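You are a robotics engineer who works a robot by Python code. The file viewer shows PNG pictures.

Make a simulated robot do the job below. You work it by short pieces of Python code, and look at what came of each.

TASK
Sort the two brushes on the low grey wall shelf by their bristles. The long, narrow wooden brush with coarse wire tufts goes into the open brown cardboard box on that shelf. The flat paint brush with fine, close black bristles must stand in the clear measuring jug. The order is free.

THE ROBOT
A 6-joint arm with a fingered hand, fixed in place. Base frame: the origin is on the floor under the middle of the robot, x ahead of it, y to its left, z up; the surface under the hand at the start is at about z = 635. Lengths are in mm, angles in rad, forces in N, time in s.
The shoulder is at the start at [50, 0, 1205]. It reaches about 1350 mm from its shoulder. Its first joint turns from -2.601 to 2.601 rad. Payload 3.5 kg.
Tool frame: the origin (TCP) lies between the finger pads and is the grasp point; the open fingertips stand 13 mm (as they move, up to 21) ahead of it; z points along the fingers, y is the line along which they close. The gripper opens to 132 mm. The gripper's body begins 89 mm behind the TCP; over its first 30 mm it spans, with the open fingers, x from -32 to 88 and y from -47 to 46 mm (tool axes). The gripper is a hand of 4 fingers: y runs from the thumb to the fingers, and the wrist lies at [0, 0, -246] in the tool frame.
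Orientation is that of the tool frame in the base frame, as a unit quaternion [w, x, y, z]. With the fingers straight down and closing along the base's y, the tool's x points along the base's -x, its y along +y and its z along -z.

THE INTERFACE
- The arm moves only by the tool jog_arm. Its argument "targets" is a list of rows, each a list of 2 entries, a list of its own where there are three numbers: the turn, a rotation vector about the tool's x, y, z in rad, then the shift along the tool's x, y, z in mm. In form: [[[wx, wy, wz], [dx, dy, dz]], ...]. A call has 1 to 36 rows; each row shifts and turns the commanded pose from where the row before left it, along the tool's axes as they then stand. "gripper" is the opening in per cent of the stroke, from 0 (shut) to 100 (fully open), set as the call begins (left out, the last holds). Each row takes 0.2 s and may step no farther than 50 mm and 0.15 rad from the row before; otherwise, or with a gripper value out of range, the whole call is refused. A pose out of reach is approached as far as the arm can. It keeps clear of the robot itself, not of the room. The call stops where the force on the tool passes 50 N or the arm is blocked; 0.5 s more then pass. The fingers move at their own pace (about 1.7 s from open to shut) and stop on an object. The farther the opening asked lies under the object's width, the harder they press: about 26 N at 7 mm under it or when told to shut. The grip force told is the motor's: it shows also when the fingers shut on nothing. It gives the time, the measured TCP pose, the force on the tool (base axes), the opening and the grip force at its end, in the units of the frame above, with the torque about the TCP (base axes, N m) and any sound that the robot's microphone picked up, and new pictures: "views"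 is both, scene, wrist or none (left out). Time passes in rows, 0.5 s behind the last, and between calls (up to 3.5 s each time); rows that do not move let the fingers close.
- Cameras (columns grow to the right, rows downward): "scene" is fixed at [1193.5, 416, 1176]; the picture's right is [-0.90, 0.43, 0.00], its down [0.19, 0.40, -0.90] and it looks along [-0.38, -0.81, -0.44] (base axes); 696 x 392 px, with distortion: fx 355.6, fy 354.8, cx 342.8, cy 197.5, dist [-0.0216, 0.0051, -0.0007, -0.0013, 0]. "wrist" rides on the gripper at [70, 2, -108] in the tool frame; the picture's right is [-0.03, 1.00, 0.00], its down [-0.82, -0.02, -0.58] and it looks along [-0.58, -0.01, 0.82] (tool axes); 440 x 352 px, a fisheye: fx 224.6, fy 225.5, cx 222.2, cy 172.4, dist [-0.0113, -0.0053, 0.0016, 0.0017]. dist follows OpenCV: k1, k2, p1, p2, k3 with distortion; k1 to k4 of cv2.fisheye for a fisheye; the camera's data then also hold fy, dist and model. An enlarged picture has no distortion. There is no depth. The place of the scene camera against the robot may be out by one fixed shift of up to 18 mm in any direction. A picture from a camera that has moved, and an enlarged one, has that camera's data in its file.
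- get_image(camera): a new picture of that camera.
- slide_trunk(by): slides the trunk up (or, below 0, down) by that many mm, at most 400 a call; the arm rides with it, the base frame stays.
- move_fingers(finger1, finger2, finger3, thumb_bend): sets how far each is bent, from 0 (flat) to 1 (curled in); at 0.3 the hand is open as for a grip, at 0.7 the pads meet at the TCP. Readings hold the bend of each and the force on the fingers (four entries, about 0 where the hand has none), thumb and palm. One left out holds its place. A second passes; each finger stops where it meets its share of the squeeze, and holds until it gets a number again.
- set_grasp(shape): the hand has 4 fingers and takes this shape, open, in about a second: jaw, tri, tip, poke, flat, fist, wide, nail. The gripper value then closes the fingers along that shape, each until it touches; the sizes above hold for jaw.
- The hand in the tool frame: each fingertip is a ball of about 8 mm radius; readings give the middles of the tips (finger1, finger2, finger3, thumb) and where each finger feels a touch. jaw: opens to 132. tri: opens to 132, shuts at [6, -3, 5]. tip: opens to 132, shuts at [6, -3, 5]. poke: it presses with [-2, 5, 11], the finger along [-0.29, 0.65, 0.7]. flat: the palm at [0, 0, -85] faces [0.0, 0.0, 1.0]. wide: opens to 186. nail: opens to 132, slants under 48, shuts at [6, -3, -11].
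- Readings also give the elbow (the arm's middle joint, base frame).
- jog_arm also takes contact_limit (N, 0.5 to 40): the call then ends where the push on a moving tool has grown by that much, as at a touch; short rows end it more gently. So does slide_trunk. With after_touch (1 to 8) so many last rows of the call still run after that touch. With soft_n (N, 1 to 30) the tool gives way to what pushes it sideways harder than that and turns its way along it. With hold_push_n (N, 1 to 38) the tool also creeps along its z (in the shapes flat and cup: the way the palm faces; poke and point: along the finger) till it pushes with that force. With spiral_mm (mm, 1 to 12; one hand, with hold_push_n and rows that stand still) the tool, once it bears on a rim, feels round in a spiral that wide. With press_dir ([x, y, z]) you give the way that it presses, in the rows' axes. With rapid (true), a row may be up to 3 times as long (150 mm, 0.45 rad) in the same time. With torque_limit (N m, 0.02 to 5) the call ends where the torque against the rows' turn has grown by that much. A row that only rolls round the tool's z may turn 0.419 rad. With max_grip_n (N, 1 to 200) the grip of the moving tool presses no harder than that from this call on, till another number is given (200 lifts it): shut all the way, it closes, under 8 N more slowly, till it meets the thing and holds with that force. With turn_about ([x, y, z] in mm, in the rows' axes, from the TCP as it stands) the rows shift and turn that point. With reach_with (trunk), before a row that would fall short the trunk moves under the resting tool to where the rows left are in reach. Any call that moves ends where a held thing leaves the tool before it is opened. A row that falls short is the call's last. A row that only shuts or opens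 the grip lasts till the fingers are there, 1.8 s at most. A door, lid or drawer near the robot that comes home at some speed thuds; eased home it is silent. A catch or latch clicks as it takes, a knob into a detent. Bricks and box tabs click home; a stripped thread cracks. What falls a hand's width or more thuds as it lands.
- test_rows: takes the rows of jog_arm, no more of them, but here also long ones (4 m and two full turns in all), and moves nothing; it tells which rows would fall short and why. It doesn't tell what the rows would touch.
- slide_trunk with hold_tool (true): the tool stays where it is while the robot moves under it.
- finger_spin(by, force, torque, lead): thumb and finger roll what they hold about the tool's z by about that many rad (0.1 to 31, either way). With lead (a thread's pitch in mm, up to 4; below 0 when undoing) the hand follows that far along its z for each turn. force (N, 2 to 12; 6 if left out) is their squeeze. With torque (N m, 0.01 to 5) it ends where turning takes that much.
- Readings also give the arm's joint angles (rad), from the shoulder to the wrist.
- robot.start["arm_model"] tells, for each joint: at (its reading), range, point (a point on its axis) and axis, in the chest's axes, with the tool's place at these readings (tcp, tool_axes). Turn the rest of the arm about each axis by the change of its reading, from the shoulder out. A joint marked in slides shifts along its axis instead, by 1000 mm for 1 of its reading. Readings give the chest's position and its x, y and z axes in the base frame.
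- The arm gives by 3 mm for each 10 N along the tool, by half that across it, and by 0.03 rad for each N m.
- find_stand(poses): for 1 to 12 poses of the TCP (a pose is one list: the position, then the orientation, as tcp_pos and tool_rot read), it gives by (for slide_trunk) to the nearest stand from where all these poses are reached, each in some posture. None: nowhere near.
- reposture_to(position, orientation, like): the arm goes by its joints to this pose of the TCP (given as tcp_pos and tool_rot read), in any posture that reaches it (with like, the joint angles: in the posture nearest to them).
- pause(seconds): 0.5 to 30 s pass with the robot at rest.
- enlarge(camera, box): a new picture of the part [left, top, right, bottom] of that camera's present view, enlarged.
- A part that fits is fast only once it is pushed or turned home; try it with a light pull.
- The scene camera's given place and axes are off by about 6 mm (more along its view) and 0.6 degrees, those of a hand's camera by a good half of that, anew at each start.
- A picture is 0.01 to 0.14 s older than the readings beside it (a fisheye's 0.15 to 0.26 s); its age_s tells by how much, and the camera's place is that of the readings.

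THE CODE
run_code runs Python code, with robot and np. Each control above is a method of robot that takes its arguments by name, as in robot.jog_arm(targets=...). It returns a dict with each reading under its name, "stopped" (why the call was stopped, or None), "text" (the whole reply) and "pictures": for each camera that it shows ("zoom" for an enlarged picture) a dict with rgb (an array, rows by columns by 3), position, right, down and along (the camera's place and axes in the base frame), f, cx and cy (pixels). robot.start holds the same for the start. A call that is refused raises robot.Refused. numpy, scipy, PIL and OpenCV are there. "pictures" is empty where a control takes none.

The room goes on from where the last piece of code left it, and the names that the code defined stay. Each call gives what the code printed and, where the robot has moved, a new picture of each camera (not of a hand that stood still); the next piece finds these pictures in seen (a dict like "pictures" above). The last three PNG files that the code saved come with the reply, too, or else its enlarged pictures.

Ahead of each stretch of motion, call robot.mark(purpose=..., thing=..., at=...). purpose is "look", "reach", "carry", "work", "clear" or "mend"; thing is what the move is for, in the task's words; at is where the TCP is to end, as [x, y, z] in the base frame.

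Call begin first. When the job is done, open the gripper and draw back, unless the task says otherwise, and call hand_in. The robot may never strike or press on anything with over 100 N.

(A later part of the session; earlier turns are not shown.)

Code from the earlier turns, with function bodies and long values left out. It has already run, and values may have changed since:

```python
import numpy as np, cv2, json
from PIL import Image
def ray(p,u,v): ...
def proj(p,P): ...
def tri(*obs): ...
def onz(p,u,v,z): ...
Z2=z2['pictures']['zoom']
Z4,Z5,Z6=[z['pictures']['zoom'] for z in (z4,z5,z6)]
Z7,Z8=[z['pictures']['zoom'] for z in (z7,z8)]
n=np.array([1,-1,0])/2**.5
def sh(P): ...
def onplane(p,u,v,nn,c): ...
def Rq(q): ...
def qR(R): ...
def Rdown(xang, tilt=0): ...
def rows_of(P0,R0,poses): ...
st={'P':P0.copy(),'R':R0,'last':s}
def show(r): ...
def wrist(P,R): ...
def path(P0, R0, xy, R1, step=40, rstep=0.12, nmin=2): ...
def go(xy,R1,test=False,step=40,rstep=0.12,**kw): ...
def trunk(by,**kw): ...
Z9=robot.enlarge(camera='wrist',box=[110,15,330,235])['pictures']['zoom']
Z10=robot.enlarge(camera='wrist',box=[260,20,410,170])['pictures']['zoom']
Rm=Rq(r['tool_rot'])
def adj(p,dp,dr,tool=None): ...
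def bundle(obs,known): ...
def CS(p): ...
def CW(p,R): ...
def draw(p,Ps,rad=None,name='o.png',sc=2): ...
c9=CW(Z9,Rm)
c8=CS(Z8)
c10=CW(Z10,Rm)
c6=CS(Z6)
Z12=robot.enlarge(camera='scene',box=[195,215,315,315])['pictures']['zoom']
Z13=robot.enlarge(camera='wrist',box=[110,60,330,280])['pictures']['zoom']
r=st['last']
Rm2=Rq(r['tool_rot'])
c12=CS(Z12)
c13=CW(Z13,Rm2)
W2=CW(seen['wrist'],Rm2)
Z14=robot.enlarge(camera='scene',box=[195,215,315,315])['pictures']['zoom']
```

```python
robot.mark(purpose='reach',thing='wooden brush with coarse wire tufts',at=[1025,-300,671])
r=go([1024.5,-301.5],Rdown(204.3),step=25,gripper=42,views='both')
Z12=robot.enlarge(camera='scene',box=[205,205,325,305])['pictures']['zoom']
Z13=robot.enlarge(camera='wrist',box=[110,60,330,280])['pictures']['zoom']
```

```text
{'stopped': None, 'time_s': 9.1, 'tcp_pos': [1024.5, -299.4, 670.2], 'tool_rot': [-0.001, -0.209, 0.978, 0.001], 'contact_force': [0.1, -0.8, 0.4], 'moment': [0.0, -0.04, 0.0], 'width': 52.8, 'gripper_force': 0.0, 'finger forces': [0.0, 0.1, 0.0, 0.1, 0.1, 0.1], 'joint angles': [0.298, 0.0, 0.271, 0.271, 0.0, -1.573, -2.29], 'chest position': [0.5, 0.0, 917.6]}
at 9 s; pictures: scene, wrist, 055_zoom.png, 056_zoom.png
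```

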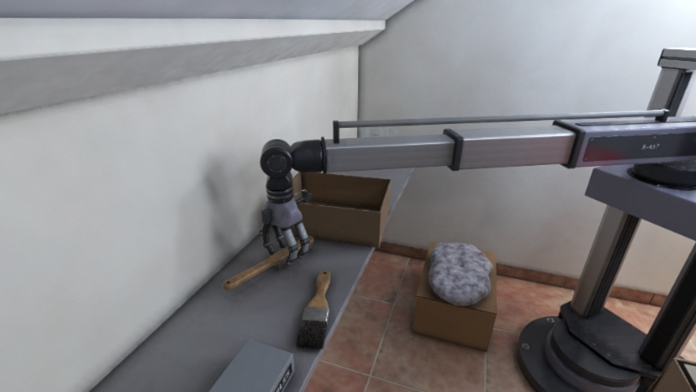

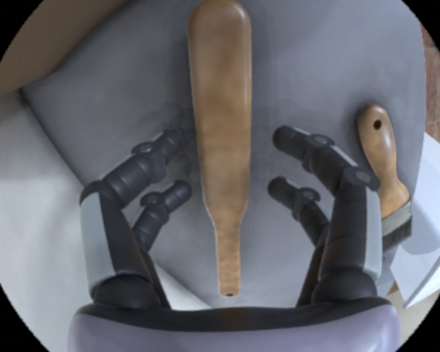

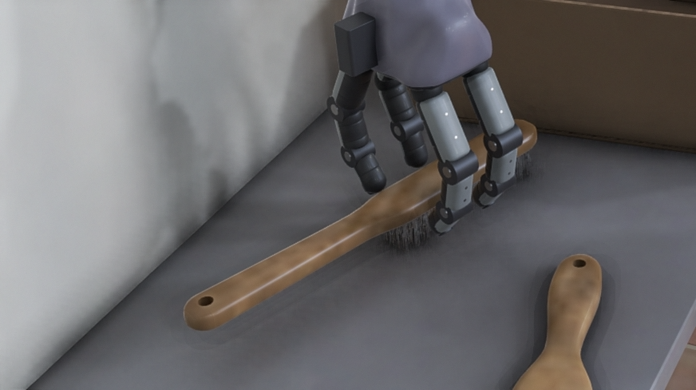

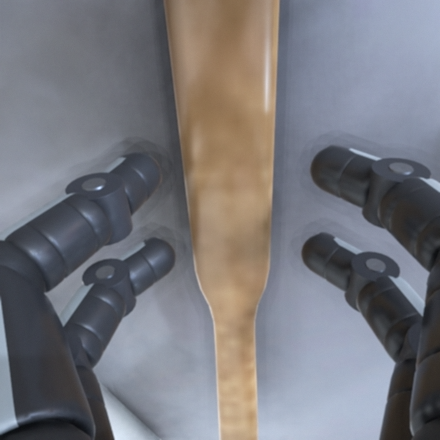

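```python
r=robot.jog_arm(targets=[[[0,0,0],[0,0,0]]],gripper=0,max_grip_n=20,views='both');st['last']=r
print(r['text'])
Z12=robot.enlarge(camera='scene',box=[205,205,325,305])['pictures']['zoom']
```

```text
time_s: 10.6
tcp_pos: [1024.7, -299.6, 669.9]
tool_rot: [-0.002, -0.209, 0.978, 0.001]
contact_force: [-0.3, 0.2, 0.0]
mean force: [0.09, 0.1, 0.12]
moment: [0.0, -0.01, -0.01]
width: 25.5
gripper_force: 19.9
shape: jaw
bend: [0.63, 0.63, 0.63, 0.62]
finger forces: [9.4, 9.5, 9.5, 0.0, 9.2, 0.1]
fingertips: [[18.1, 20.3, 5.1], [-18.1, 19.6, 5.2], [-18.1, -19.7, 4.8], [17.9, -20.2, 5.0]]
touch: [[17.5, 15.0, 5.2], [-17.7, 15.3, 4.7], [-18.2, -14.1, 5.6], [18.4, -14.8, 5.2]]
joint angles: [0.298, 0.0, 0.271, 0.271, -0.002, -1.574, -2.29]
elbow: [929.8, -272.1, 916.9]
joints allow a turn about the tool's z of: [5.236, -0.698]
trunk travel left (down, up): [-582.0, 388.0]
chest position: [0.7, -0.1, 917.6]
chest axes: [[1.0, 0.0, -0.0002], [0.0, 1.0, 0.0001], [0.0002, -0.0001, 1.0]]
at 11 s; pictures: scene, wrist, 059_zoom.png
```

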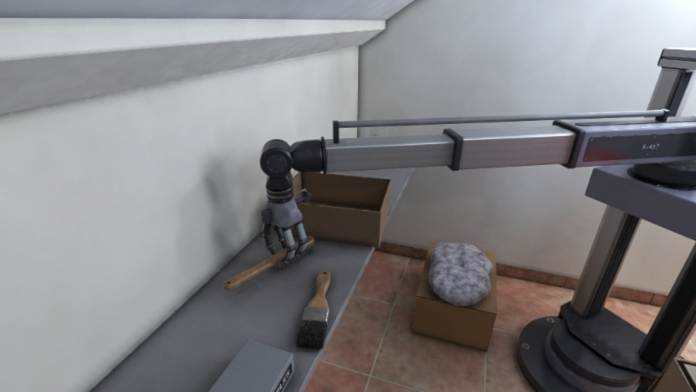

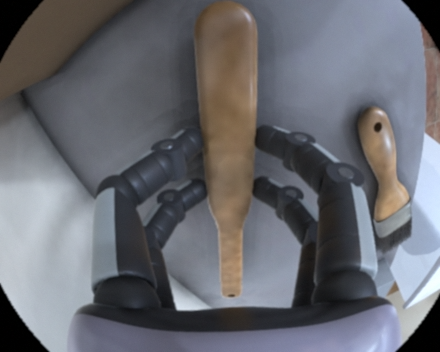

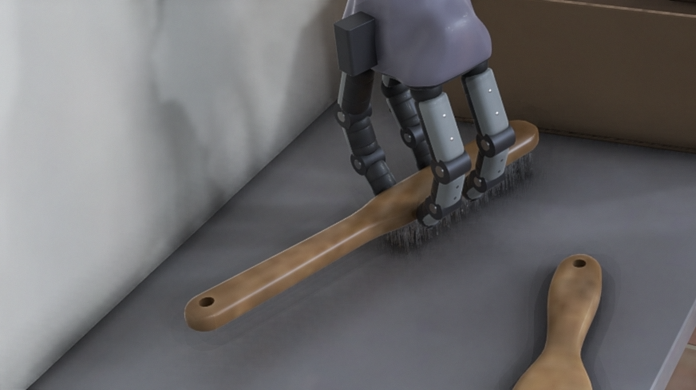

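```python
robot.mark(purpose='carry',thing='wooden brush with coarse wire tufts',at=[780,-427,675])
r=trunk(138)
print(r['fingertips'])
if r['stopped'] is None and r['width']>20:
    r=go([780.5,-427.5],Rdown(172),step=35,rstep=0.1,views='both')
    Z15=robot.enlarge(camera='scene',box=[250,140,420,260])['pictures']['zoom']
```

```text
{'stopped': None, 'time_s': 12.7, 'tcp_pos': [1024.0, -300.4, 808.5], 'tool_rot': [-0.002, -0.209, 0.978, 0.001], 'contact_force': [0.3, 0.8, -1.0], 'moment': [-0.01, 0.02, 0.02], 'width': 25.7, 'gripper_force': 20.3, 'finger forces': [17.9, 18.1, 17.6, 0.0, 18.3, 0.0], 'joint angles': [0.298, 0.0, 0.271, 0.271, -0.002, -1.574, -2.29], 'chest position': [0.8, -0.7, 1054.1]}
[[18.1, 20.3, 5.1], [-18.1, 19.6, 5.2], [-18.1, -19.7, 4.8], [18.5, -20.4, 5.1]]
{'stopped': None, 'time_s': 15.2, 'tcp_pos': [779.6, -425.2, 809.6], 'tool_rot': [0.0, 0.068, 0.998, 0.002], 'contact_force': [-0.6, 0.4, -2.5], 'moment': [-0.03, -0.02, 0.0], 'width': 25.7, 'gripper_force': 19.5, 'finger forces': [17.9, 18.1, 17.6, 0.1, 18.3, 0.0], 'joint angles': [0.529, 0.0, 0.183, 0.183, 0.002, -1.574, -1.962], 'chest position': [0.7, -0.8, 1054.5]}
at 15 s; pictures: scene, wrist, 064_zoom.png
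```

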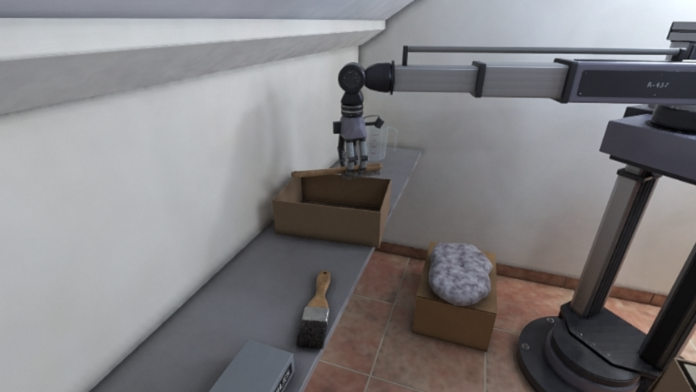

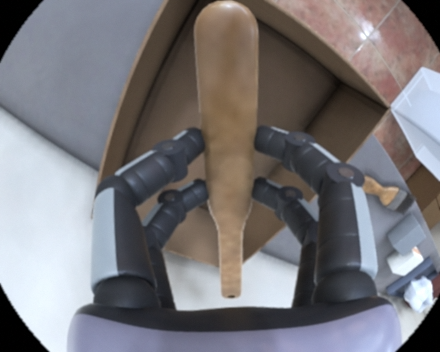

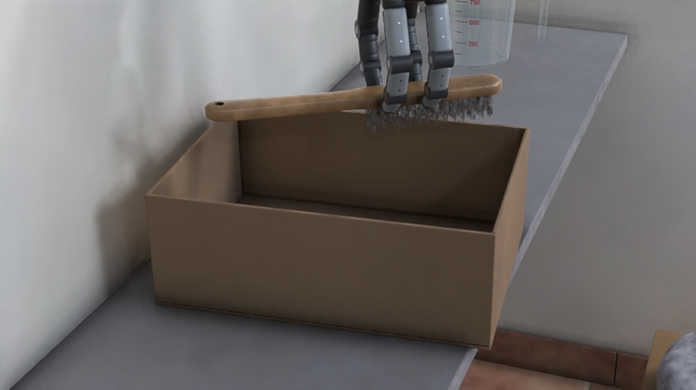

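```python
r=st['last'];Pm3=np.array(r['tcp_pos']);Rm3=Rq(r['tool_rot'])
c15=CS(Z15);W3=CW(seen['wrist'],Rm3)
B=np.array([onz(c15,*q,745) for q in [(529,129),(495,234),(146,196)]]);print(B)
print('near front via wrist',onz(W3,389,107,745), tri((c15,495,234),(W3,389,107)))
hole=tri((c15,219,103),(W3,232,295));head=tri((c15,499,80),(W3,226,3));print(hole,head)
B4=np.vstack([B,B[0]+B[2]-B[1]])
u=(B[2]-B[1]);Lb=np.linalg.norm(u);u/=Lb;v=(B[0]-B[1]);Wb=np.linalg.norm(v);v/=Wb
for nm,P in (('head end',Pm3+Rm3.apply([88,0,0])),('handle end',Pm3+Rm3.apply([-182,0,0])),('hole',hole[0]),('head',head[0])):
    print(nm,((P-B[1])@u).round(),'of',Lb.round(),((P-B[1])@v).round(),'of',Wb.round())
pts_=[B4[i]+(B4[(i+1)%4]-B4[i])*t for i in range(4) for t in np.linspace(0,1,10)]
pts_+=[np.r_[(Pm3+Rm3.apply([x,y,0]))[:2],745] for x in (88,-182) for y in (-12,12)]
draw(W3,pts_,None,'o1.png')
```

```text
[[ 644.9 -423.3  745. ]
 [ 781.7 -258.   745. ]
 [1013.3 -443.4  745. ]]
near front via wrist [ 775.7 -259.2  745. ] (array([ 778.2, -259.3,  743.6]), [2.3, 2.3])
(array([ 943.3, -445.4,  816.5]), [0.1, 0.1]) (array([ 687.4, -411.2,  806.5]), [1.3, 1.3])
head end 27.0 of 297.0 177.0 of 215.0
handle end 259.0 of 297.0 34.0 of 215.0
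hole 243.0 of 297.0 41.0 of 215.0
head 22.0 of 297.0 178.0 of 215.0
at 15 s; pictures: o1.png
```

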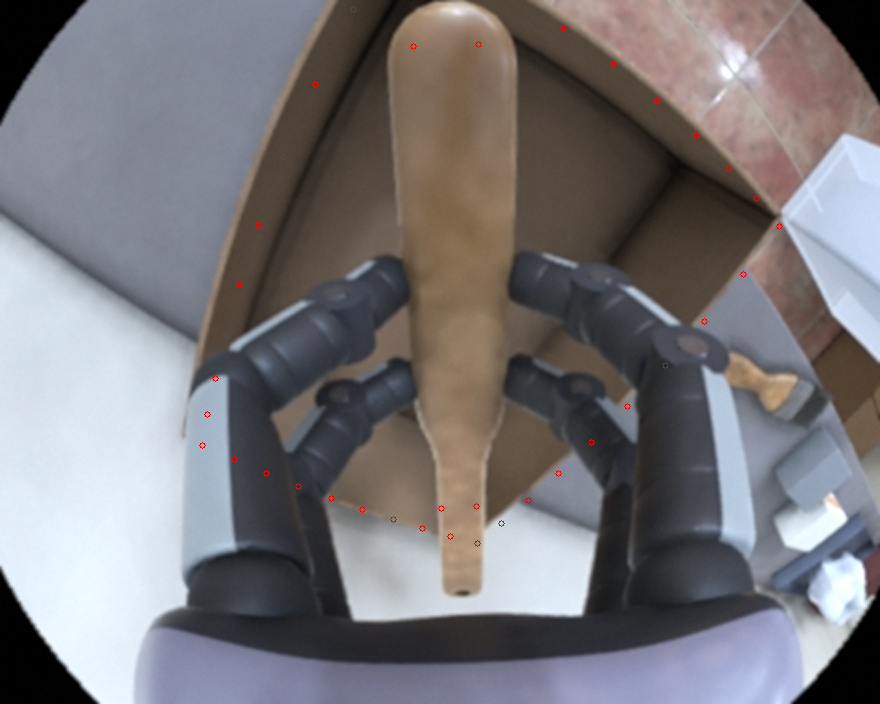

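```python
r=trunk(-124)
if r['stopped'] is None and abs(r['contact_force'][2])<5:
    zc=r['chest position'][2]
    r=robot.slide_trunk(by=-14,contact_limit=3);st['last']=r;show(r)
    st['P'][2]+=r['chest position'][2]-zc
    print(r['text'])
```

```text
{'stopped': None, 'time_s': 16.9, 'tcp_pos': [779.3, -427.1, 682.7], 'tool_rot': [-0.001, 0.068, 0.998, 0.002], 'contact_force': [-0.8, 0.4, -1.6], 'moment': [0.02, 0.0, -0.03], 'width': 25.7, 'gripper_force': 20.2, 'finger forces': [17.9, 18.1, 17.7, 0.0, 18.4, 0.0], 'joint angles': [0.529, 0.0, 0.183, 0.183, 0.002, -1.574, -1.963], 'chest position': [0.6, -0.7, 929.6]}
{'stopped': 'the force on the tool changed by as much as was asked; the commanded pose is now the measured one', 'time_s': 18.6, 'tcp_pos': [779.3, -425.1, 673.9], 'tool_rot': [-0.001, 0.068, 0.998, 0.002], 'contact_force': [-0.3, -0.2, -0.5], 'moment': [0.03, -0.02, 0.04], 'width': 26.3, 'gripper_force': 19.8, 'finger forces': [19.5, 19.7, 19.3, 0.1, 20.0, 0.0], 'joint angles': [0.529, 0.0, 0.183, 0.183, 0.0, -1.574, -1.963], 'chest position': [0.3, -0.8, 919.6]}
time_s: 18.6
tcp_pos: [779.3, -425.1, 673.9]
tool_rot: [-0.001, 0.068, 0.998, 0.002]
contact_force: [-0.3, -0.2, -0.5]
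moment: [0.03, -0.02, 0.04]
width: 26.3
gripper_force: 19.8
shape: jaw
bend: [0.63, 0.63, 0.63, 0.62]
finger forces: [19.5, 19.7, 19.3, 0.1, 20.0, 0.0]
fingertips: [[18.1, 20.3, 5.1], [-18.1, 19.6, 5.2], [-18.1, -19.7, 4.8], [18.5, -19.9, 3.8]]
touch: [[18.8, 15.3, 4.6], [-18.1, 14.7, 4.6], [-18.7, -15.2, 4.8], [18.4, -14.8, 4.3]]
joint angles: [0.529, 0.0, 0.183, 0.183, 0.0, -1.574, -1.963]
elbow: [694.7, -375.0, 918.6]
trunk travel left (down, up): [-584.0, 386.0]
chest position: [0.3, -0.8, 919.6]
chest axes: [[1.0, 0.0, 0.0001], [0.0, 1.0, -0.0001], [-0.0001, 0.0001, 1.0]]
stopped: the force on the tool changed by as much as was asked; the commanded pose is now the measured one
at 19 s; pictures: scene, wrist
```

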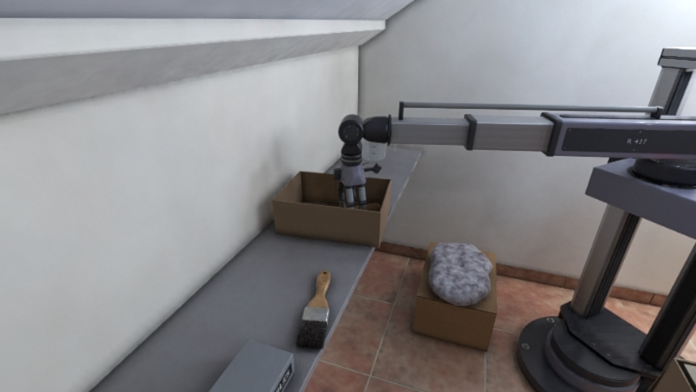

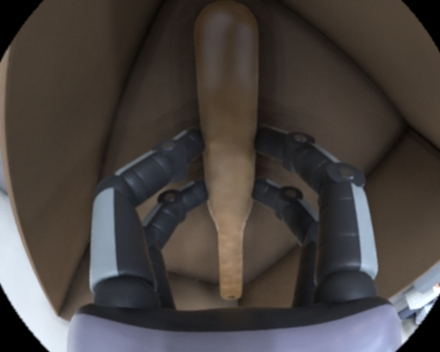

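```python
r=st['last']
st['P']=np.array(r['tcp_pos']);st['R']=Rq(r['tool_rot'])
robot.mark(purpose='clear',thing='wooden brush with coarse wire tufts',at=[779,-425,785])
r=robot.jog_arm(targets=[[[0,0,0],[0,0,0]]],gripper=48);show(r)
r=trunk(112)
Wbox=robot.get_image(camera='wrist')['pictures']['wrist'];Image.fromarray(Wbox['rgb']).resize((880,704),Image.BICUBIC).save('box.png')
Rbox=Rq(r['tool_rot'])
if r['stopped'] is None and r['width']>50:
    robot.mark(purpose='reach',thing='flat paint brush with fine black bristles',at=[975,-178,651])
    r=go([975,-178],Rdown(238.8),views='both')
```

```text
{'stopped': None, 'time_s': 20.0, 'tcp_pos': [779.7, -426.2, 673.8], 'tool_rot': [-0.001, 0.068, 0.998, 0.002], 'contact_force': [0.2, 0.7, -0.5], 'moment': [0.0, -0.04, 0.02], 'width': 63.0, 'gripper_force': 0.0, 'finger forces': [0.0, 0.0, 0.0, 0.1, 0.0, 0.1], 'joint angles': [0.529, 0.0, 0.183, 0.183, 0.002, -1.574, -1.963], 'chest position': [0.4, -0.9, 919.1]}
{'stopped': None, 'time_s': 21.6, 'tcp_pos': [780.0, -424.7, 786.8], 'tool_rot': [-0.001, 0.068, 0.998, 0.002], 'contact_force': [0.1, 0.0, 0.2], 'moment': [0.01, -0.01, -0.02], 'width': 62.9, 'gripper_force': 0.1, 'finger forces': [0.1, 0.0, 0.1, 0.0, 0.1, 0.0], 'joint angles': [0.529, 0.0, 0.183, 0.183, 0.0, -1.574, -1.963], 'chest position': [-0.4, 0.7, 1032.2]}
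{'stopped': None, 'time_s': 24.6, 'tcp_pos': [976.0, -177.1, 785.7], 'tool_rot': [-0.002, -0.491, 0.871, -0.001], 'contact_force': [-0.1, -0.5, -0.2], 'moment': [0.0, 0.04, 0.0], 'width': 62.9, 'gripper_force': 0.1, 'finger forces': [0.1, 0.1, 0.0, 0.0, 0.0, 0.0], 'joint angles': [0.188, 0.0, 0.232, 0.232, -0.003, -1.573, -2.787], 'chest position': [-0.2, 0.2, 1031.2]}
at 25 s; pictures: scene, wrist, box.png
```

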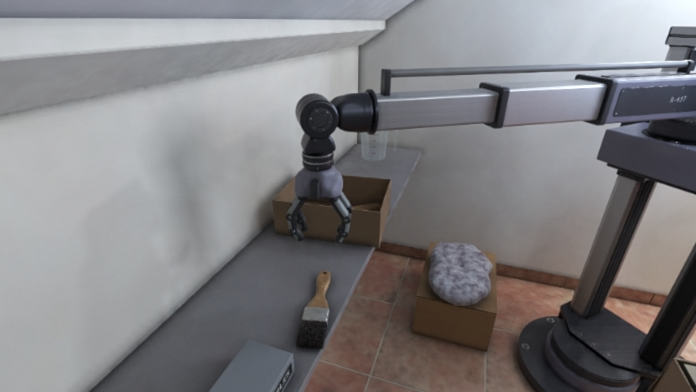

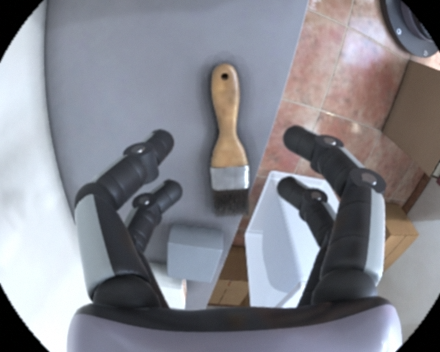

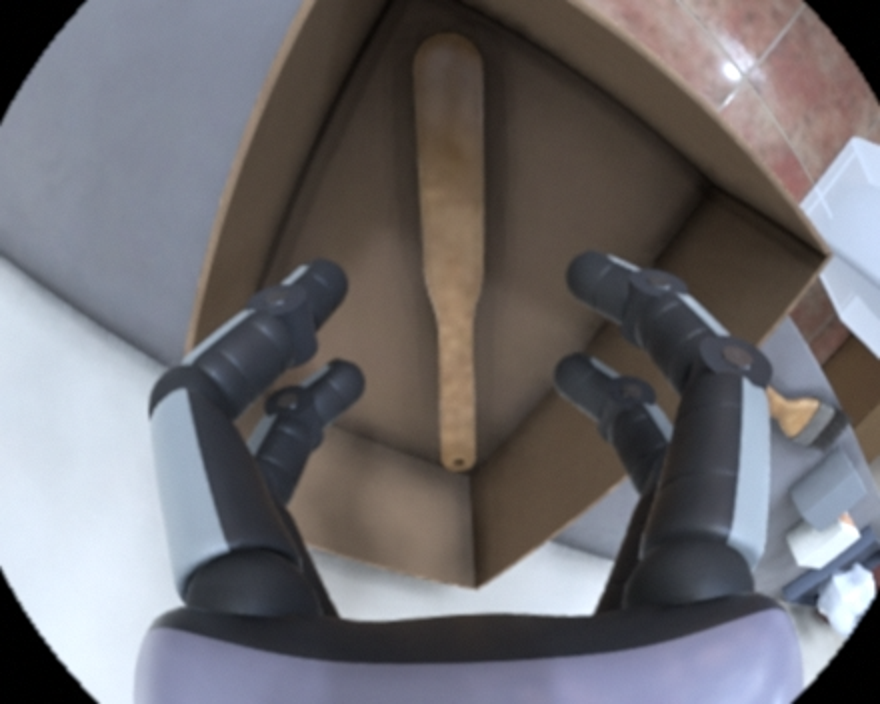

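```python
r=st['last'];Pm4=np.array(r['tcp_pos']);Rm4=Rq(r['tool_rot'])
Z16=robot.enlarge(camera='wrist',box=[145,55,315,225])['pictures']['zoom']
Z17=robot.enlarge(camera='scene',box=[260,265,370,355])['pictures']['zoom']
Z18=robot.enlarge(camera='scene',box=[335,110,425,175])['pictures']['zoom']
c16=CW(Z16,Rm4)
print(tri((CW(seen['wrist'],Rm4),225,76),(c6,389,33)))
```

```text
(array([ 960.6, -205. ,  649.9]), [1.5, 1.5])
at 25 s; pictures: 075_zoom.png, 076_zoom.png, 077_zoom.png
```

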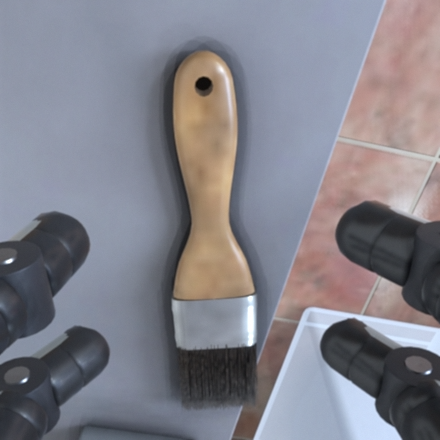

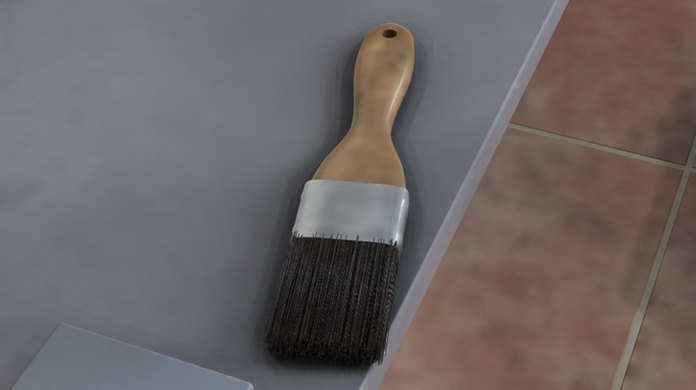

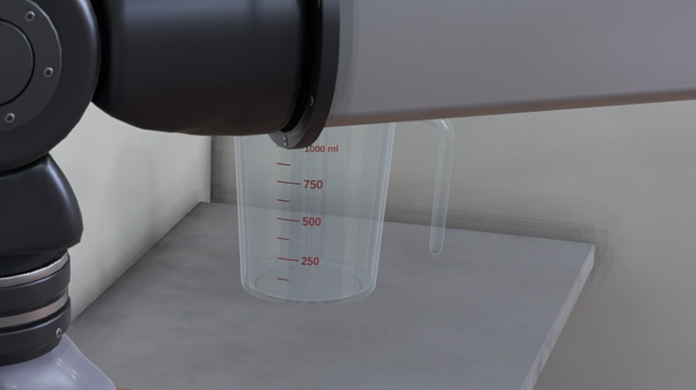

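```python
def tool(P,Pm,Rm): return Rm.inv().apply(np.array(P)-Pm).round(1)
for nm,q,z in [('end',(203,50),645),('hole',(204,86),650),('L1',(176,80),645),('R1',(232,80),645),('L2',(174,120),645),('R2',(238,120),645),('L3',(181,170),645),('R3',(235,170),645),('neckL',(191,222),645),('neckR',(229,222),645),('fL',(172,299),648),('fR',(256,295),648),('bL',(183,407),640),('bR',(256,404),640)]:
    P=onz(c16,*q,z);print(nm,P,tool(P,Pm4,Rm4))
c5=CS(Z5)
for z in (635,638):
    L=onz(c5,242,284,z);R_=onz(c5,376,284,z);F=onz(c5,309,304,z);C=(L+R_)/2
    print(z,'jug',C,np.linalg.norm(L-R_),F,np.linalg.norm(F-C))
    hh=C-c5['position'];hh[2]=0;hh/=np.linalg.norm(hh)
    for q in [(398,93),(218,91),(232,95),(310,74),(310,115),(453,130),(437,254)]:
        P=onplane(c5,*q,hh,C@hh);print('   ',q,(P-C).round(1))
```

```text
end [ 952.2 -216.   645. ] [ 45.    0.2 140.9]
hole [ 959.5 -203.8  650. ] [ 30.8   0.3 135.8]
L1 [ 969.6 -212.3  645. ] [ 32.8 -12.8 140.8]
R1 [ 947.5 -198.   645. ] [ 32.   13.5 140.8]
L2 [ 980.6 -197.9  645. ] [ 14.8 -14.7 140.8]
R2 [ 954.3 -180.8  645. ] [ 13.8  16.6 140.8]
L3 [ 991.8 -175.3  645. ] [-10.3 -12.6 140.7]
R3 [ 968.2 -160.1  645. ] [-11.1  15.4 140.7]
neckL [1003.5 -148.   645. ] [-39.8  -8.5 140.5]
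neckR [ 985.9 -136.5  645. ] [-40.5  12.5 140.5]
fL [1040.3 -113.   648. ] [-88.7 -21.9 137.3]
fR [996.2 -87.9 648. ] [-87.4  28.9 137.3]
bL [1091.3  -25.5  640. ] [-190.   -20.2  144.8]
bR [1044.6    1.   640. ] [-188.5   33.5  144.9]
635 jug [ 437.3  -883.55  635.  ] 101.03568676462785 [ 458.7 -846.3  635. ] 42.959544923101774
    (398, 93) [-50.4  29.9 147.5]
    (218, 91) [ 61.3 -36.4 146. ]
    (232, 95) [ 52.5 -31.2 143.3]
    (310, 74) [  4.4  -2.6 159.9]
    (310, 115) [  3.5  -2.  129.8]
    (453, 130) [-85.7  50.9 121.2]
    (437, 254) [-81.   48.1  26.6]
638 jug [ 441.5 -876.4  638. ] 100.54511425225995 [ 462.8 -839.3  638. ] 42.77966806790359
    (398, 93) [-50.1  29.7 146.7]
    (218, 91) [ 61.  -36.2 145.2]
    (232, 95) [ 52.2 -31.  142.5]
    (310, 74) [  4.4  -2.6 159.1]
    (310, 115) [  3.5  -2.1 129.1]
    (453, 130) [-85.2  50.6 120.5]
    (437, 254) [-80.5  47.8  26.4]
at 25 s; pictures: none, as the robot has not moved
```

```python
r=trunk(658-Pm4[2])
if r['stopped'] is None:
    r=robot.slide_trunk(by=-14,contact_limit=2.5);st['last']=r;print(r['text'])
Z19=robot.enlarge(camera='scene',box=[270,235,380,335])['pictures']['zoom']
Z20=robot.enlarge(camera='wrist',box=[120,70,330,280])['pictures']['zoom']
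```

```text
{'stopped': None, 'time_s': 26.5, 'tcp_pos': [976.3, -176.6, 656.2], 'tool_rot': [-0.002, -0.49, 0.872, 0.0], 'contact_force': [0.0, -0.1, -0.2], 'moment': [-0.02, 0.02, 0.0], 'width': 62.9, 'gripper_force': 0.0, 'finger forces': [0.0, 0.0, 0.0, 0.0, 0.1, 0.0], 'joint angles': [0.188, 0.0, 0.232, 0.232, -0.003, -1.573, -2.786], 'chest position': [0.5, 0.0, 904.6]}
time_s: 27.9
tcp_pos: [976.4, -178.2, 648.9]
tool_rot: [0.0, -0.492, 0.871, 0.0]
contact_force: [1.4, -0.7, 3.4]
moment: [0.0, -0.08, 0.0]
width: 63.2
gripper_force: 0.2
shape: jaw
bend: [0.51, 0.51, 0.51, 0.5]
finger forces: [0.4, 0.8, 2.2, 0.1, 0.0, 0.1]
fingertips: [[17.6, 40.2, 4.6], [-17.9, 38.7, 5.0], [-17.9, -39.9, 5.2], [17.8, -40.2, 5.1]]
touch: [[17.1, 41.2, 14.2], [-18.8, 40.2, 14.4], [-18.8, -41.0, 14.7], -]
joint angles: [0.188, 0.0, 0.232, 0.232, -0.002, -1.573, -2.787]
elbow: [879.6, -159.4, 895.7]
trunk travel left (down, up): [-560.0, 410.0]
chest position: [-0.7, 0.9, 895.4]
chest axes: [[1.0, 0.0, 0.0003], [0.0, 1.0, -0.0001], [-0.0003, 0.0001, 1.0]]
stopped: the force on the tool changed by as much as was asked; the commanded pose is now the measured one
at 28 s; pictures: scene, wrist, 080_zoom.png, 081_zoom.png
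```

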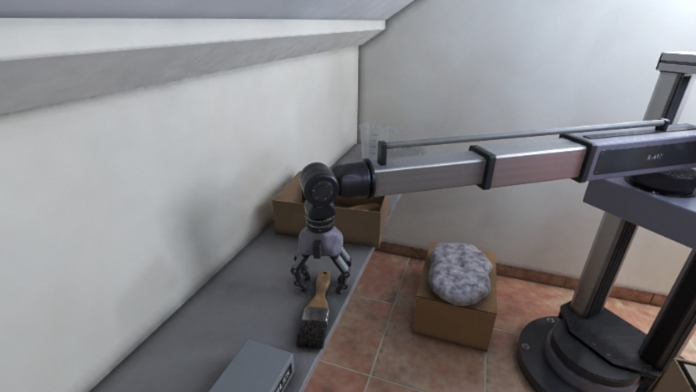

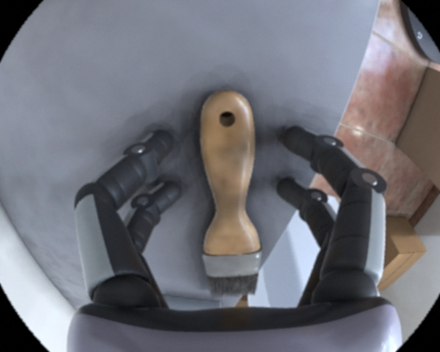

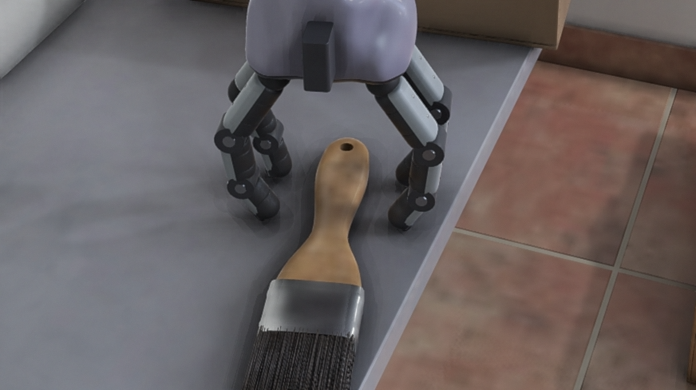

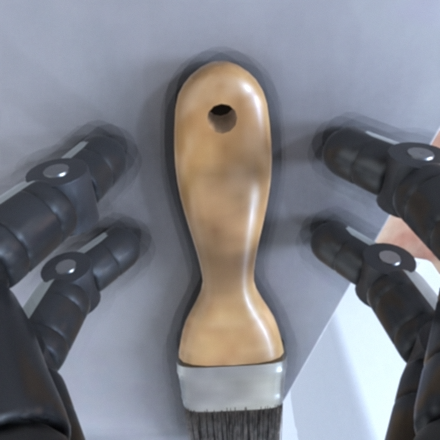

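```python
r=st['last'];st['P']=np.array(r['tcp_pos']);st['R']=Rq(r['tool_rot'])
r=robot.jog_arm(targets=[[[0,0,0],[0,0,0]]],gripper=0,max_grip_n=20,views='both');st['last']=r
print(r['text'])
Z19=robot.enlarge(camera='scene',box=[270,245,380,355])['pictures']['zoom']
Z20=robot.enlarge(camera='wrist',box=[120,70,330,280])['pictures']['zoom']
```

```text
time_s: 30.2
tcp_pos: [975.9, -178.0, 649.4]
tool_rot: [-0.001, -0.491, 0.871, 0.001]
contact_force: [-0.8, -0.5, 7.3]
mean force: [-0.47, 0.48, 5.31]
moment: [0.15, -0.01, 0.02]
width: 25.8
gripper_force: 10.6
shape: jaw
bend: [0.6, 0.62, 0.64, 0.62]
finger forces: [0.8, 4.4, 3.4, 0.0, 0.3, 0.0]
fingertips: [[18.1, 24.3, 6.0], [-18.8, 19.8, 6.0], [-18.2, -18.5, 5.2], [17.7, -22.3, 4.5]]
touch: [[17.0, 19.8, 9.4], [-19.2, 17.8, 12.4], [-19.2, -15.9, 12.4], -]
joint angles: [0.188, 0.0, 0.232, 0.232, -0.002, -1.574, -2.787]
elbow: [876.5, -156.9, 895.7]
joints allow a turn about the tool's z of: [5.76, -0.175]
trunk travel left (down, up): [-560.0, 410.0]
chest position: [-1.0, 0.9, 895.6]
chest axes: [[1.0, 0.0, 0.0007], [0.0, 1.0, -0.0001], [-0.0007, 0.0001, 1.0]]
at 30 s; pictures: scene, wrist, 084_zoom.png, 085_zoom.png
```

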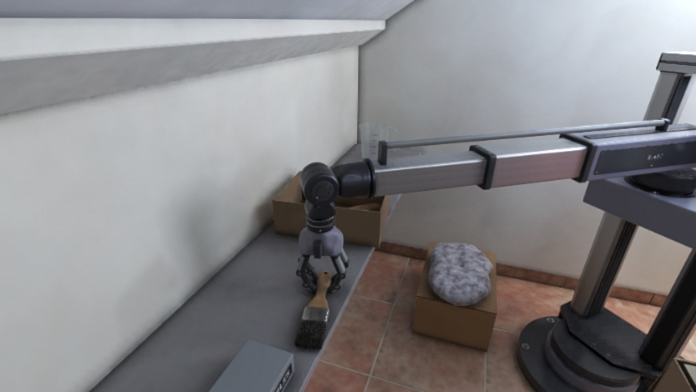

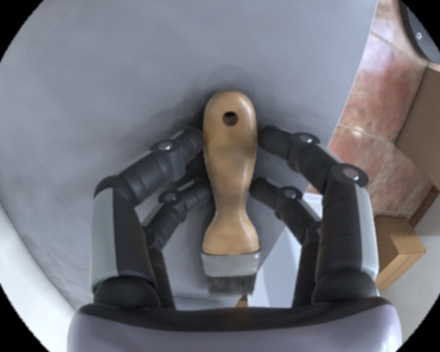

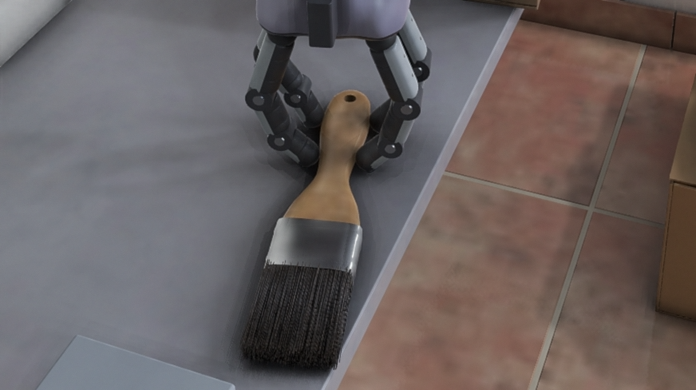

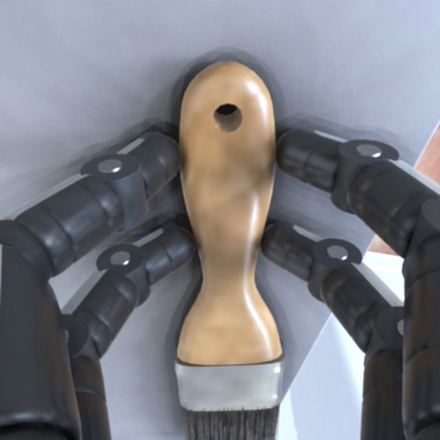

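```python
r=robot.pause(seconds=0.5);st['last']=r;print(r['text'])
Z20=robot.enlarge(camera='wrist',box=[120,70,330,280])['pictures']['zoom']
```

```text
time_s: 30.8
tcp_pos: [976.6, -178.4, 648.5]
tool_rot: [-0.002, -0.491, 0.871, -0.001]
contact_force: [0.3, -0.4, 0.4]
mean force: [-0.42, -0.15, 2.12]
moment: [-0.03, 0.0, -0.03]
width: 24.8
gripper_force: 19.6
shape: jaw
bend: [0.63, 0.64, 0.65, 0.62]
finger forces: [17.3, 17.6, 16.9, 0.1, 18.1, 0.0]
fingertips: [[18.0, 21.2, 3.1], [-17.8, 18.0, 5.1], [-17.8, -16.3, 4.2], [19.0, -18.7, 5.4]]
touch: [[18.1, 15.6, 4.3], [-17.7, 12.9, 4.5], [-17.7, -12.1, 4.7], [17.9, -15.6, 5.5]]
joint angles: [0.188, 0.0, 0.232, 0.232, -0.003, -1.573, -2.787]
elbow: [878.7, -160.5, 892.6]
trunk travel left (down, up): [-560.0, 410.0]
chest position: [-0.5, 0.8, 895.4]
chest axes: [[1.0, 0.0, 0.0], [0.0, 1.0, 0.0], [0.0, 0.0, 1.0]]
at 31 s; pictures: scene, wrist, 088_zoom.png
```

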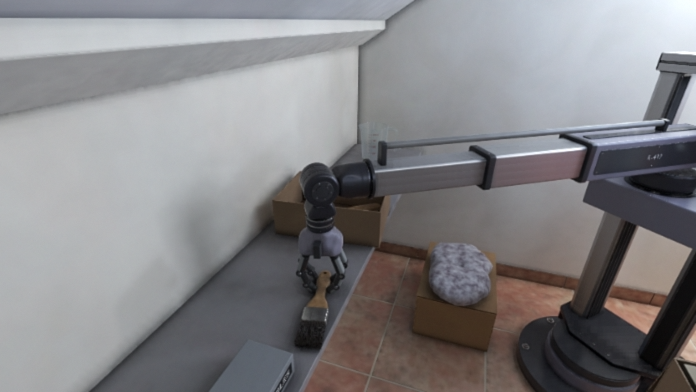

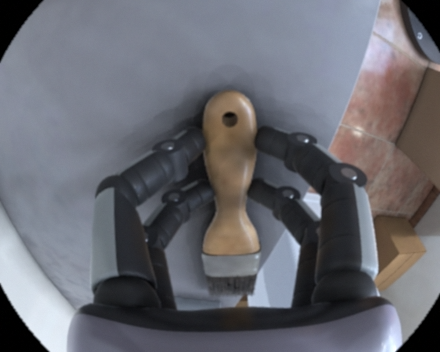

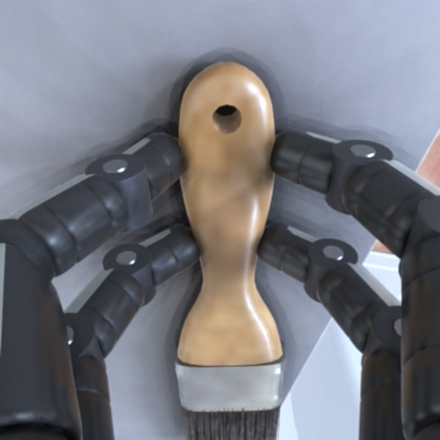

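```python
robot.mark(purpose='carry',thing='flat paint brush with fine black bristles',at=[413,-924,820])
r=trunk(188);print(r['fingertips'])
Z21=robot.enlarge(camera='scene',box=[255,150,395,270])['pictures']['zoom']
Z22=robot.enlarge(camera='wrist',box=[120,90,330,300])['pictures']['zoom']
Z23=robot.enlarge(camera='scene',box=[335,110,425,175])['pictures']['zoom']
```

```text
{'stopped': None, 'time_s': 33.4, 'tcp_pos': [976.1, -178.0, 837.8], 'tool_rot': [-0.002, -0.491, 0.871, -0.001], 'contact_force': [0.2, 0.0, -0.7], 'moment': [-0.04, 0.05, 0.01], 'width': 24.9, 'gripper_force': 19.4, 'finger forces': [17.5, 17.5, 16.8, 0.0, 18.3, 0.0], 'joint angles': [0.188, 0.0, 0.232, 0.232, -0.005, -1.573, -2.786], 'chest position': [0.6, 0.0, 1084.0]}
[[18.0, 21.2, 3.1], [-17.8, 18.0, 5.1], [-17.8, -16.3, 4.2], [19.0, -18.7, 5.4]]
at 33 s; pictures: scene, wrist, 091_zoom.png, 092_zoom.png, 093_zoom.png
```

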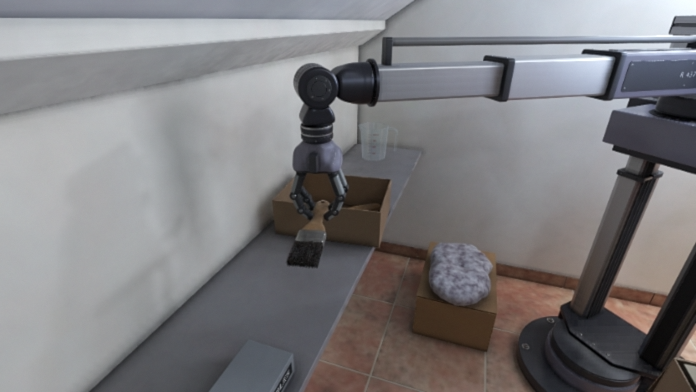

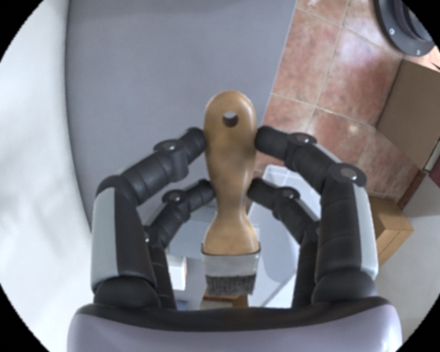

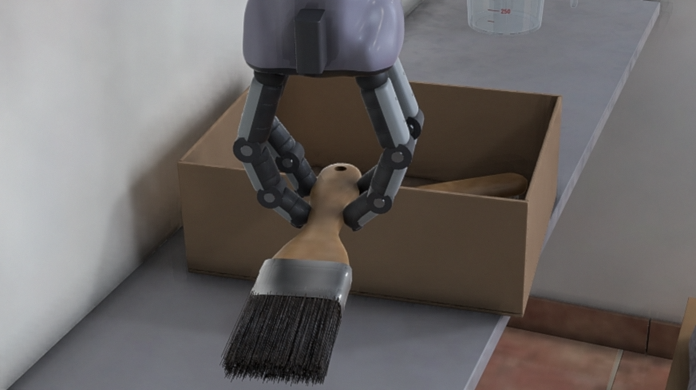

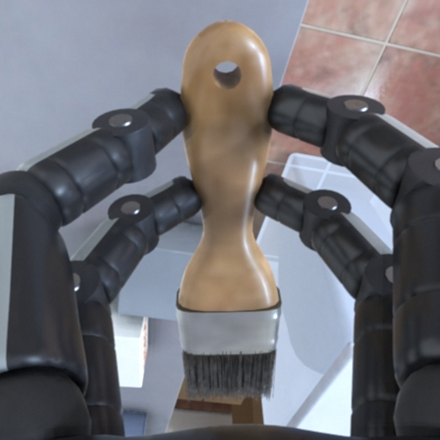

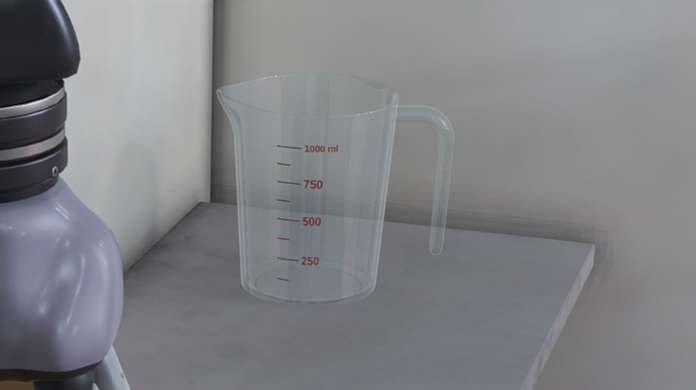

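```python
r=st['last'];Pm5=np.array(r['tcp_pos']);Rm5=Rq(r['tool_rot'])
c21=CS(Z21);c22=CW(Z22,Rm5)
for nm,q1,q2 in [('hole',(341,169),(228,73)),('tipL',(224,370),(186,392)),('tipR',(325,379),(274,392)),('fL',(264,259),(177,309)),('fR',(350,265),(280,308))]:
    X,e=tri((c21,*q1),(c22,*q2));print(nm,tool(X,Pm5,Rm5),e)
J=np.array([433.7,-889.6,635]);HD=238.8;h=np.array([np.cos(np.radians(HD)),np.sin(np.radians(HD)),0])
Rj=Rdown(HD,70);xyj=(J+45*h)[:2];print(xyj)
ps,rows=path(st['P'],st['R'],xyj,Rj,45,0.08)
for P,R in ps:
    tip=P+R.apply([-190,0,12]);w=wrist(P,R)
    print(P.round(),'tip',tip.round(),'dJ',np.linalg.norm((tip-J)[:2]).round(),'wrist',w.round(),'n',(w@n).round())
print(len(rows),robot.test_rows(targets=rows)['text'])
```

```text
hole [32.7  0.8  0.4] [2.2, 2.2]
tipL [-183.3  -26.8    3.1] [1.0, 1.0]
tipR [-185.1   27.3    2.9] [3.9, 3.9]
fL [-86.9 -25.4  -1.7] [2.4, 2.4]
fR [-87.2  24.6  -1.6] [2.8, 2.8]
[ 410.389 -928.091]
[ 968. -189.  837.] tip [1066.  -26.  822.] dJ 1070.0 wrist [ 971. -185. 1083.] n 817.0
[ 958. -203.  837.] tip [1055.  -41.  817.] dJ 1052.0 wrist [ 963. -194. 1083.] n 818.0
[ 945. -220.  837.] tip [1042.  -58.  813.] dJ 1030.0 wrist [ 954. -206. 1083.] n 820.0
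[ 930. -240.  838.] tip [1027.  -79.  807.] dJ 1005.0 wrist [ 943. -219. 1083.] n 821.0
[ 913. -262.  839.] tip [1010. -102.  801.] dJ 976.0 wrist [ 931. -233. 1083.] n 823.0
[ 895. -286.  841.] tip [ 990. -128.  796.] dJ 943.0 wrist [ 917. -249. 1083.] n 825.0
[ 875. -313.  843.] tip [ 969. -156.  790.] dJ 908.0 wrist [ 902. -267. 1083.] n 827.0
[ 853. -341.  846.] tip [ 946. -187.  784.] dJ 870.0 wrist [ 887. -286. 1083.] n 829.0
[ 831. -371.  849.] tip [ 922. -220.  779.] dJ 829.0 wrist [ 870. -306. 1083.] n 832.0
[ 807. -403.  853.] tip [ 896. -254.  774.] dJ 786.0 wrist [ 853. -327. 1083.] n 834.0
[ 783. -435.  858.] tip [ 870. -290.  770.] dJ 741.0 wrist [ 834. -349. 1083.] n 837.0
[ 758. -468.  864.] tip [ 842. -328.  767.] dJ 695.0 wrist [ 816. -372. 1083.] n 840.0
[ 732. -502.  870.] tip [ 814. -366.  764.] dJ 647.0 wrist [ 796. -396. 1083.] n 843.0
[ 706. -536.  878.] tip [ 785. -406.  763.] dJ 598.0 wrist [ 777. -420. 1083.] n 846.0
[ 680. -570.  885.] tip [ 756. -446.  763.] dJ 548.0 wrist [ 756. -445. 1083.] n 849.0
[ 655. -604.  894.] tip [ 726. -486.  763.] dJ 498.0 wrist [ 736. -469. 1083.] n 853.0
[ 629. -638.  903.] tip [ 697. -526.  765.] dJ 449.0 wrist [ 716. -495. 1083.] n 856.0
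[ 604. -671.  912.] tip [ 668. -566.  767.] dJ 400.0 wrist [ 696. -520. 1083.] n 860.0
[ 580. -704.  922.] tip [ 639. -605.  770.] dJ 351.0 wrist [ 676. -544. 1083.] n 863.0
[ 556. -735.  931.] tip [ 612. -643.  774.] dJ 304.0 wrist [ 657. -569. 1083.] n 867.0
[ 534. -765.  941.] tip [ 585. -679.  779.] dJ 259.0 wrist [ 638. -593. 1083.] n 870.0
[ 512. -793.  951.] tip [ 560. -714.  784.] dJ 216.0 wrist [ 620. -616. 1083.] n 873.0
[ 492. -820.  960.] tip [ 536. -747.  789.] dJ 175.0 wrist [ 602. -637. 1083.] n 877.0
[ 474. -844.  968.] tip [ 514. -778.  795.] dJ 138.0 wrist [ 586. -658. 1083.] n 880.0
[ 457. -867.  976.] tip [ 494. -805.  800.] dJ 104.0 wrist [ 572. -677. 1083.] n 883.0
[ 442. -886.  983.] tip [ 476. -830.  805.] dJ 73.0 wrist [ 559. -694. 1083.] n 885.0
[ 429. -903.  990.] tip [ 461. -851.  809.] dJ 47.0 wrist [ 547. -708. 1083.] n 888.0
[ 419. -917.  995.] tip [ 448. -869.  813.] dJ 25.0 wrist [ 538. -721. 1083.] n 890.0
[ 410. -928.  999.] tip [ 438. -882.  816.] dJ 9.0 wrist [ 530. -730. 1083.] n 891.0
29 would fall short: row 12, 13, 14, 15, 16, 17, 18, 19, 20, 21, 22, 23, 24, 25, 26, 27, 28, 29 (row 12: joint 6 at its end (1 is at the shoulder); short by 34.0 mm and 0.035 rad; no clear posture reaches the last pose from here; it does with the tool turned by [-0.052, -0.07, 0.244] rad about the base axes; with reach_with the robot looks for a place from which the rows are in reach)
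fingertips at the last pose, as now bent (base frame): [[387.0, -924.0, 1018.0], [395.0, -916.0, 984.0], [425.0, -934.0, 984.0], [420.0, -946.0, 1019.0]]
at 33 s; pictures: scene, wrist
```

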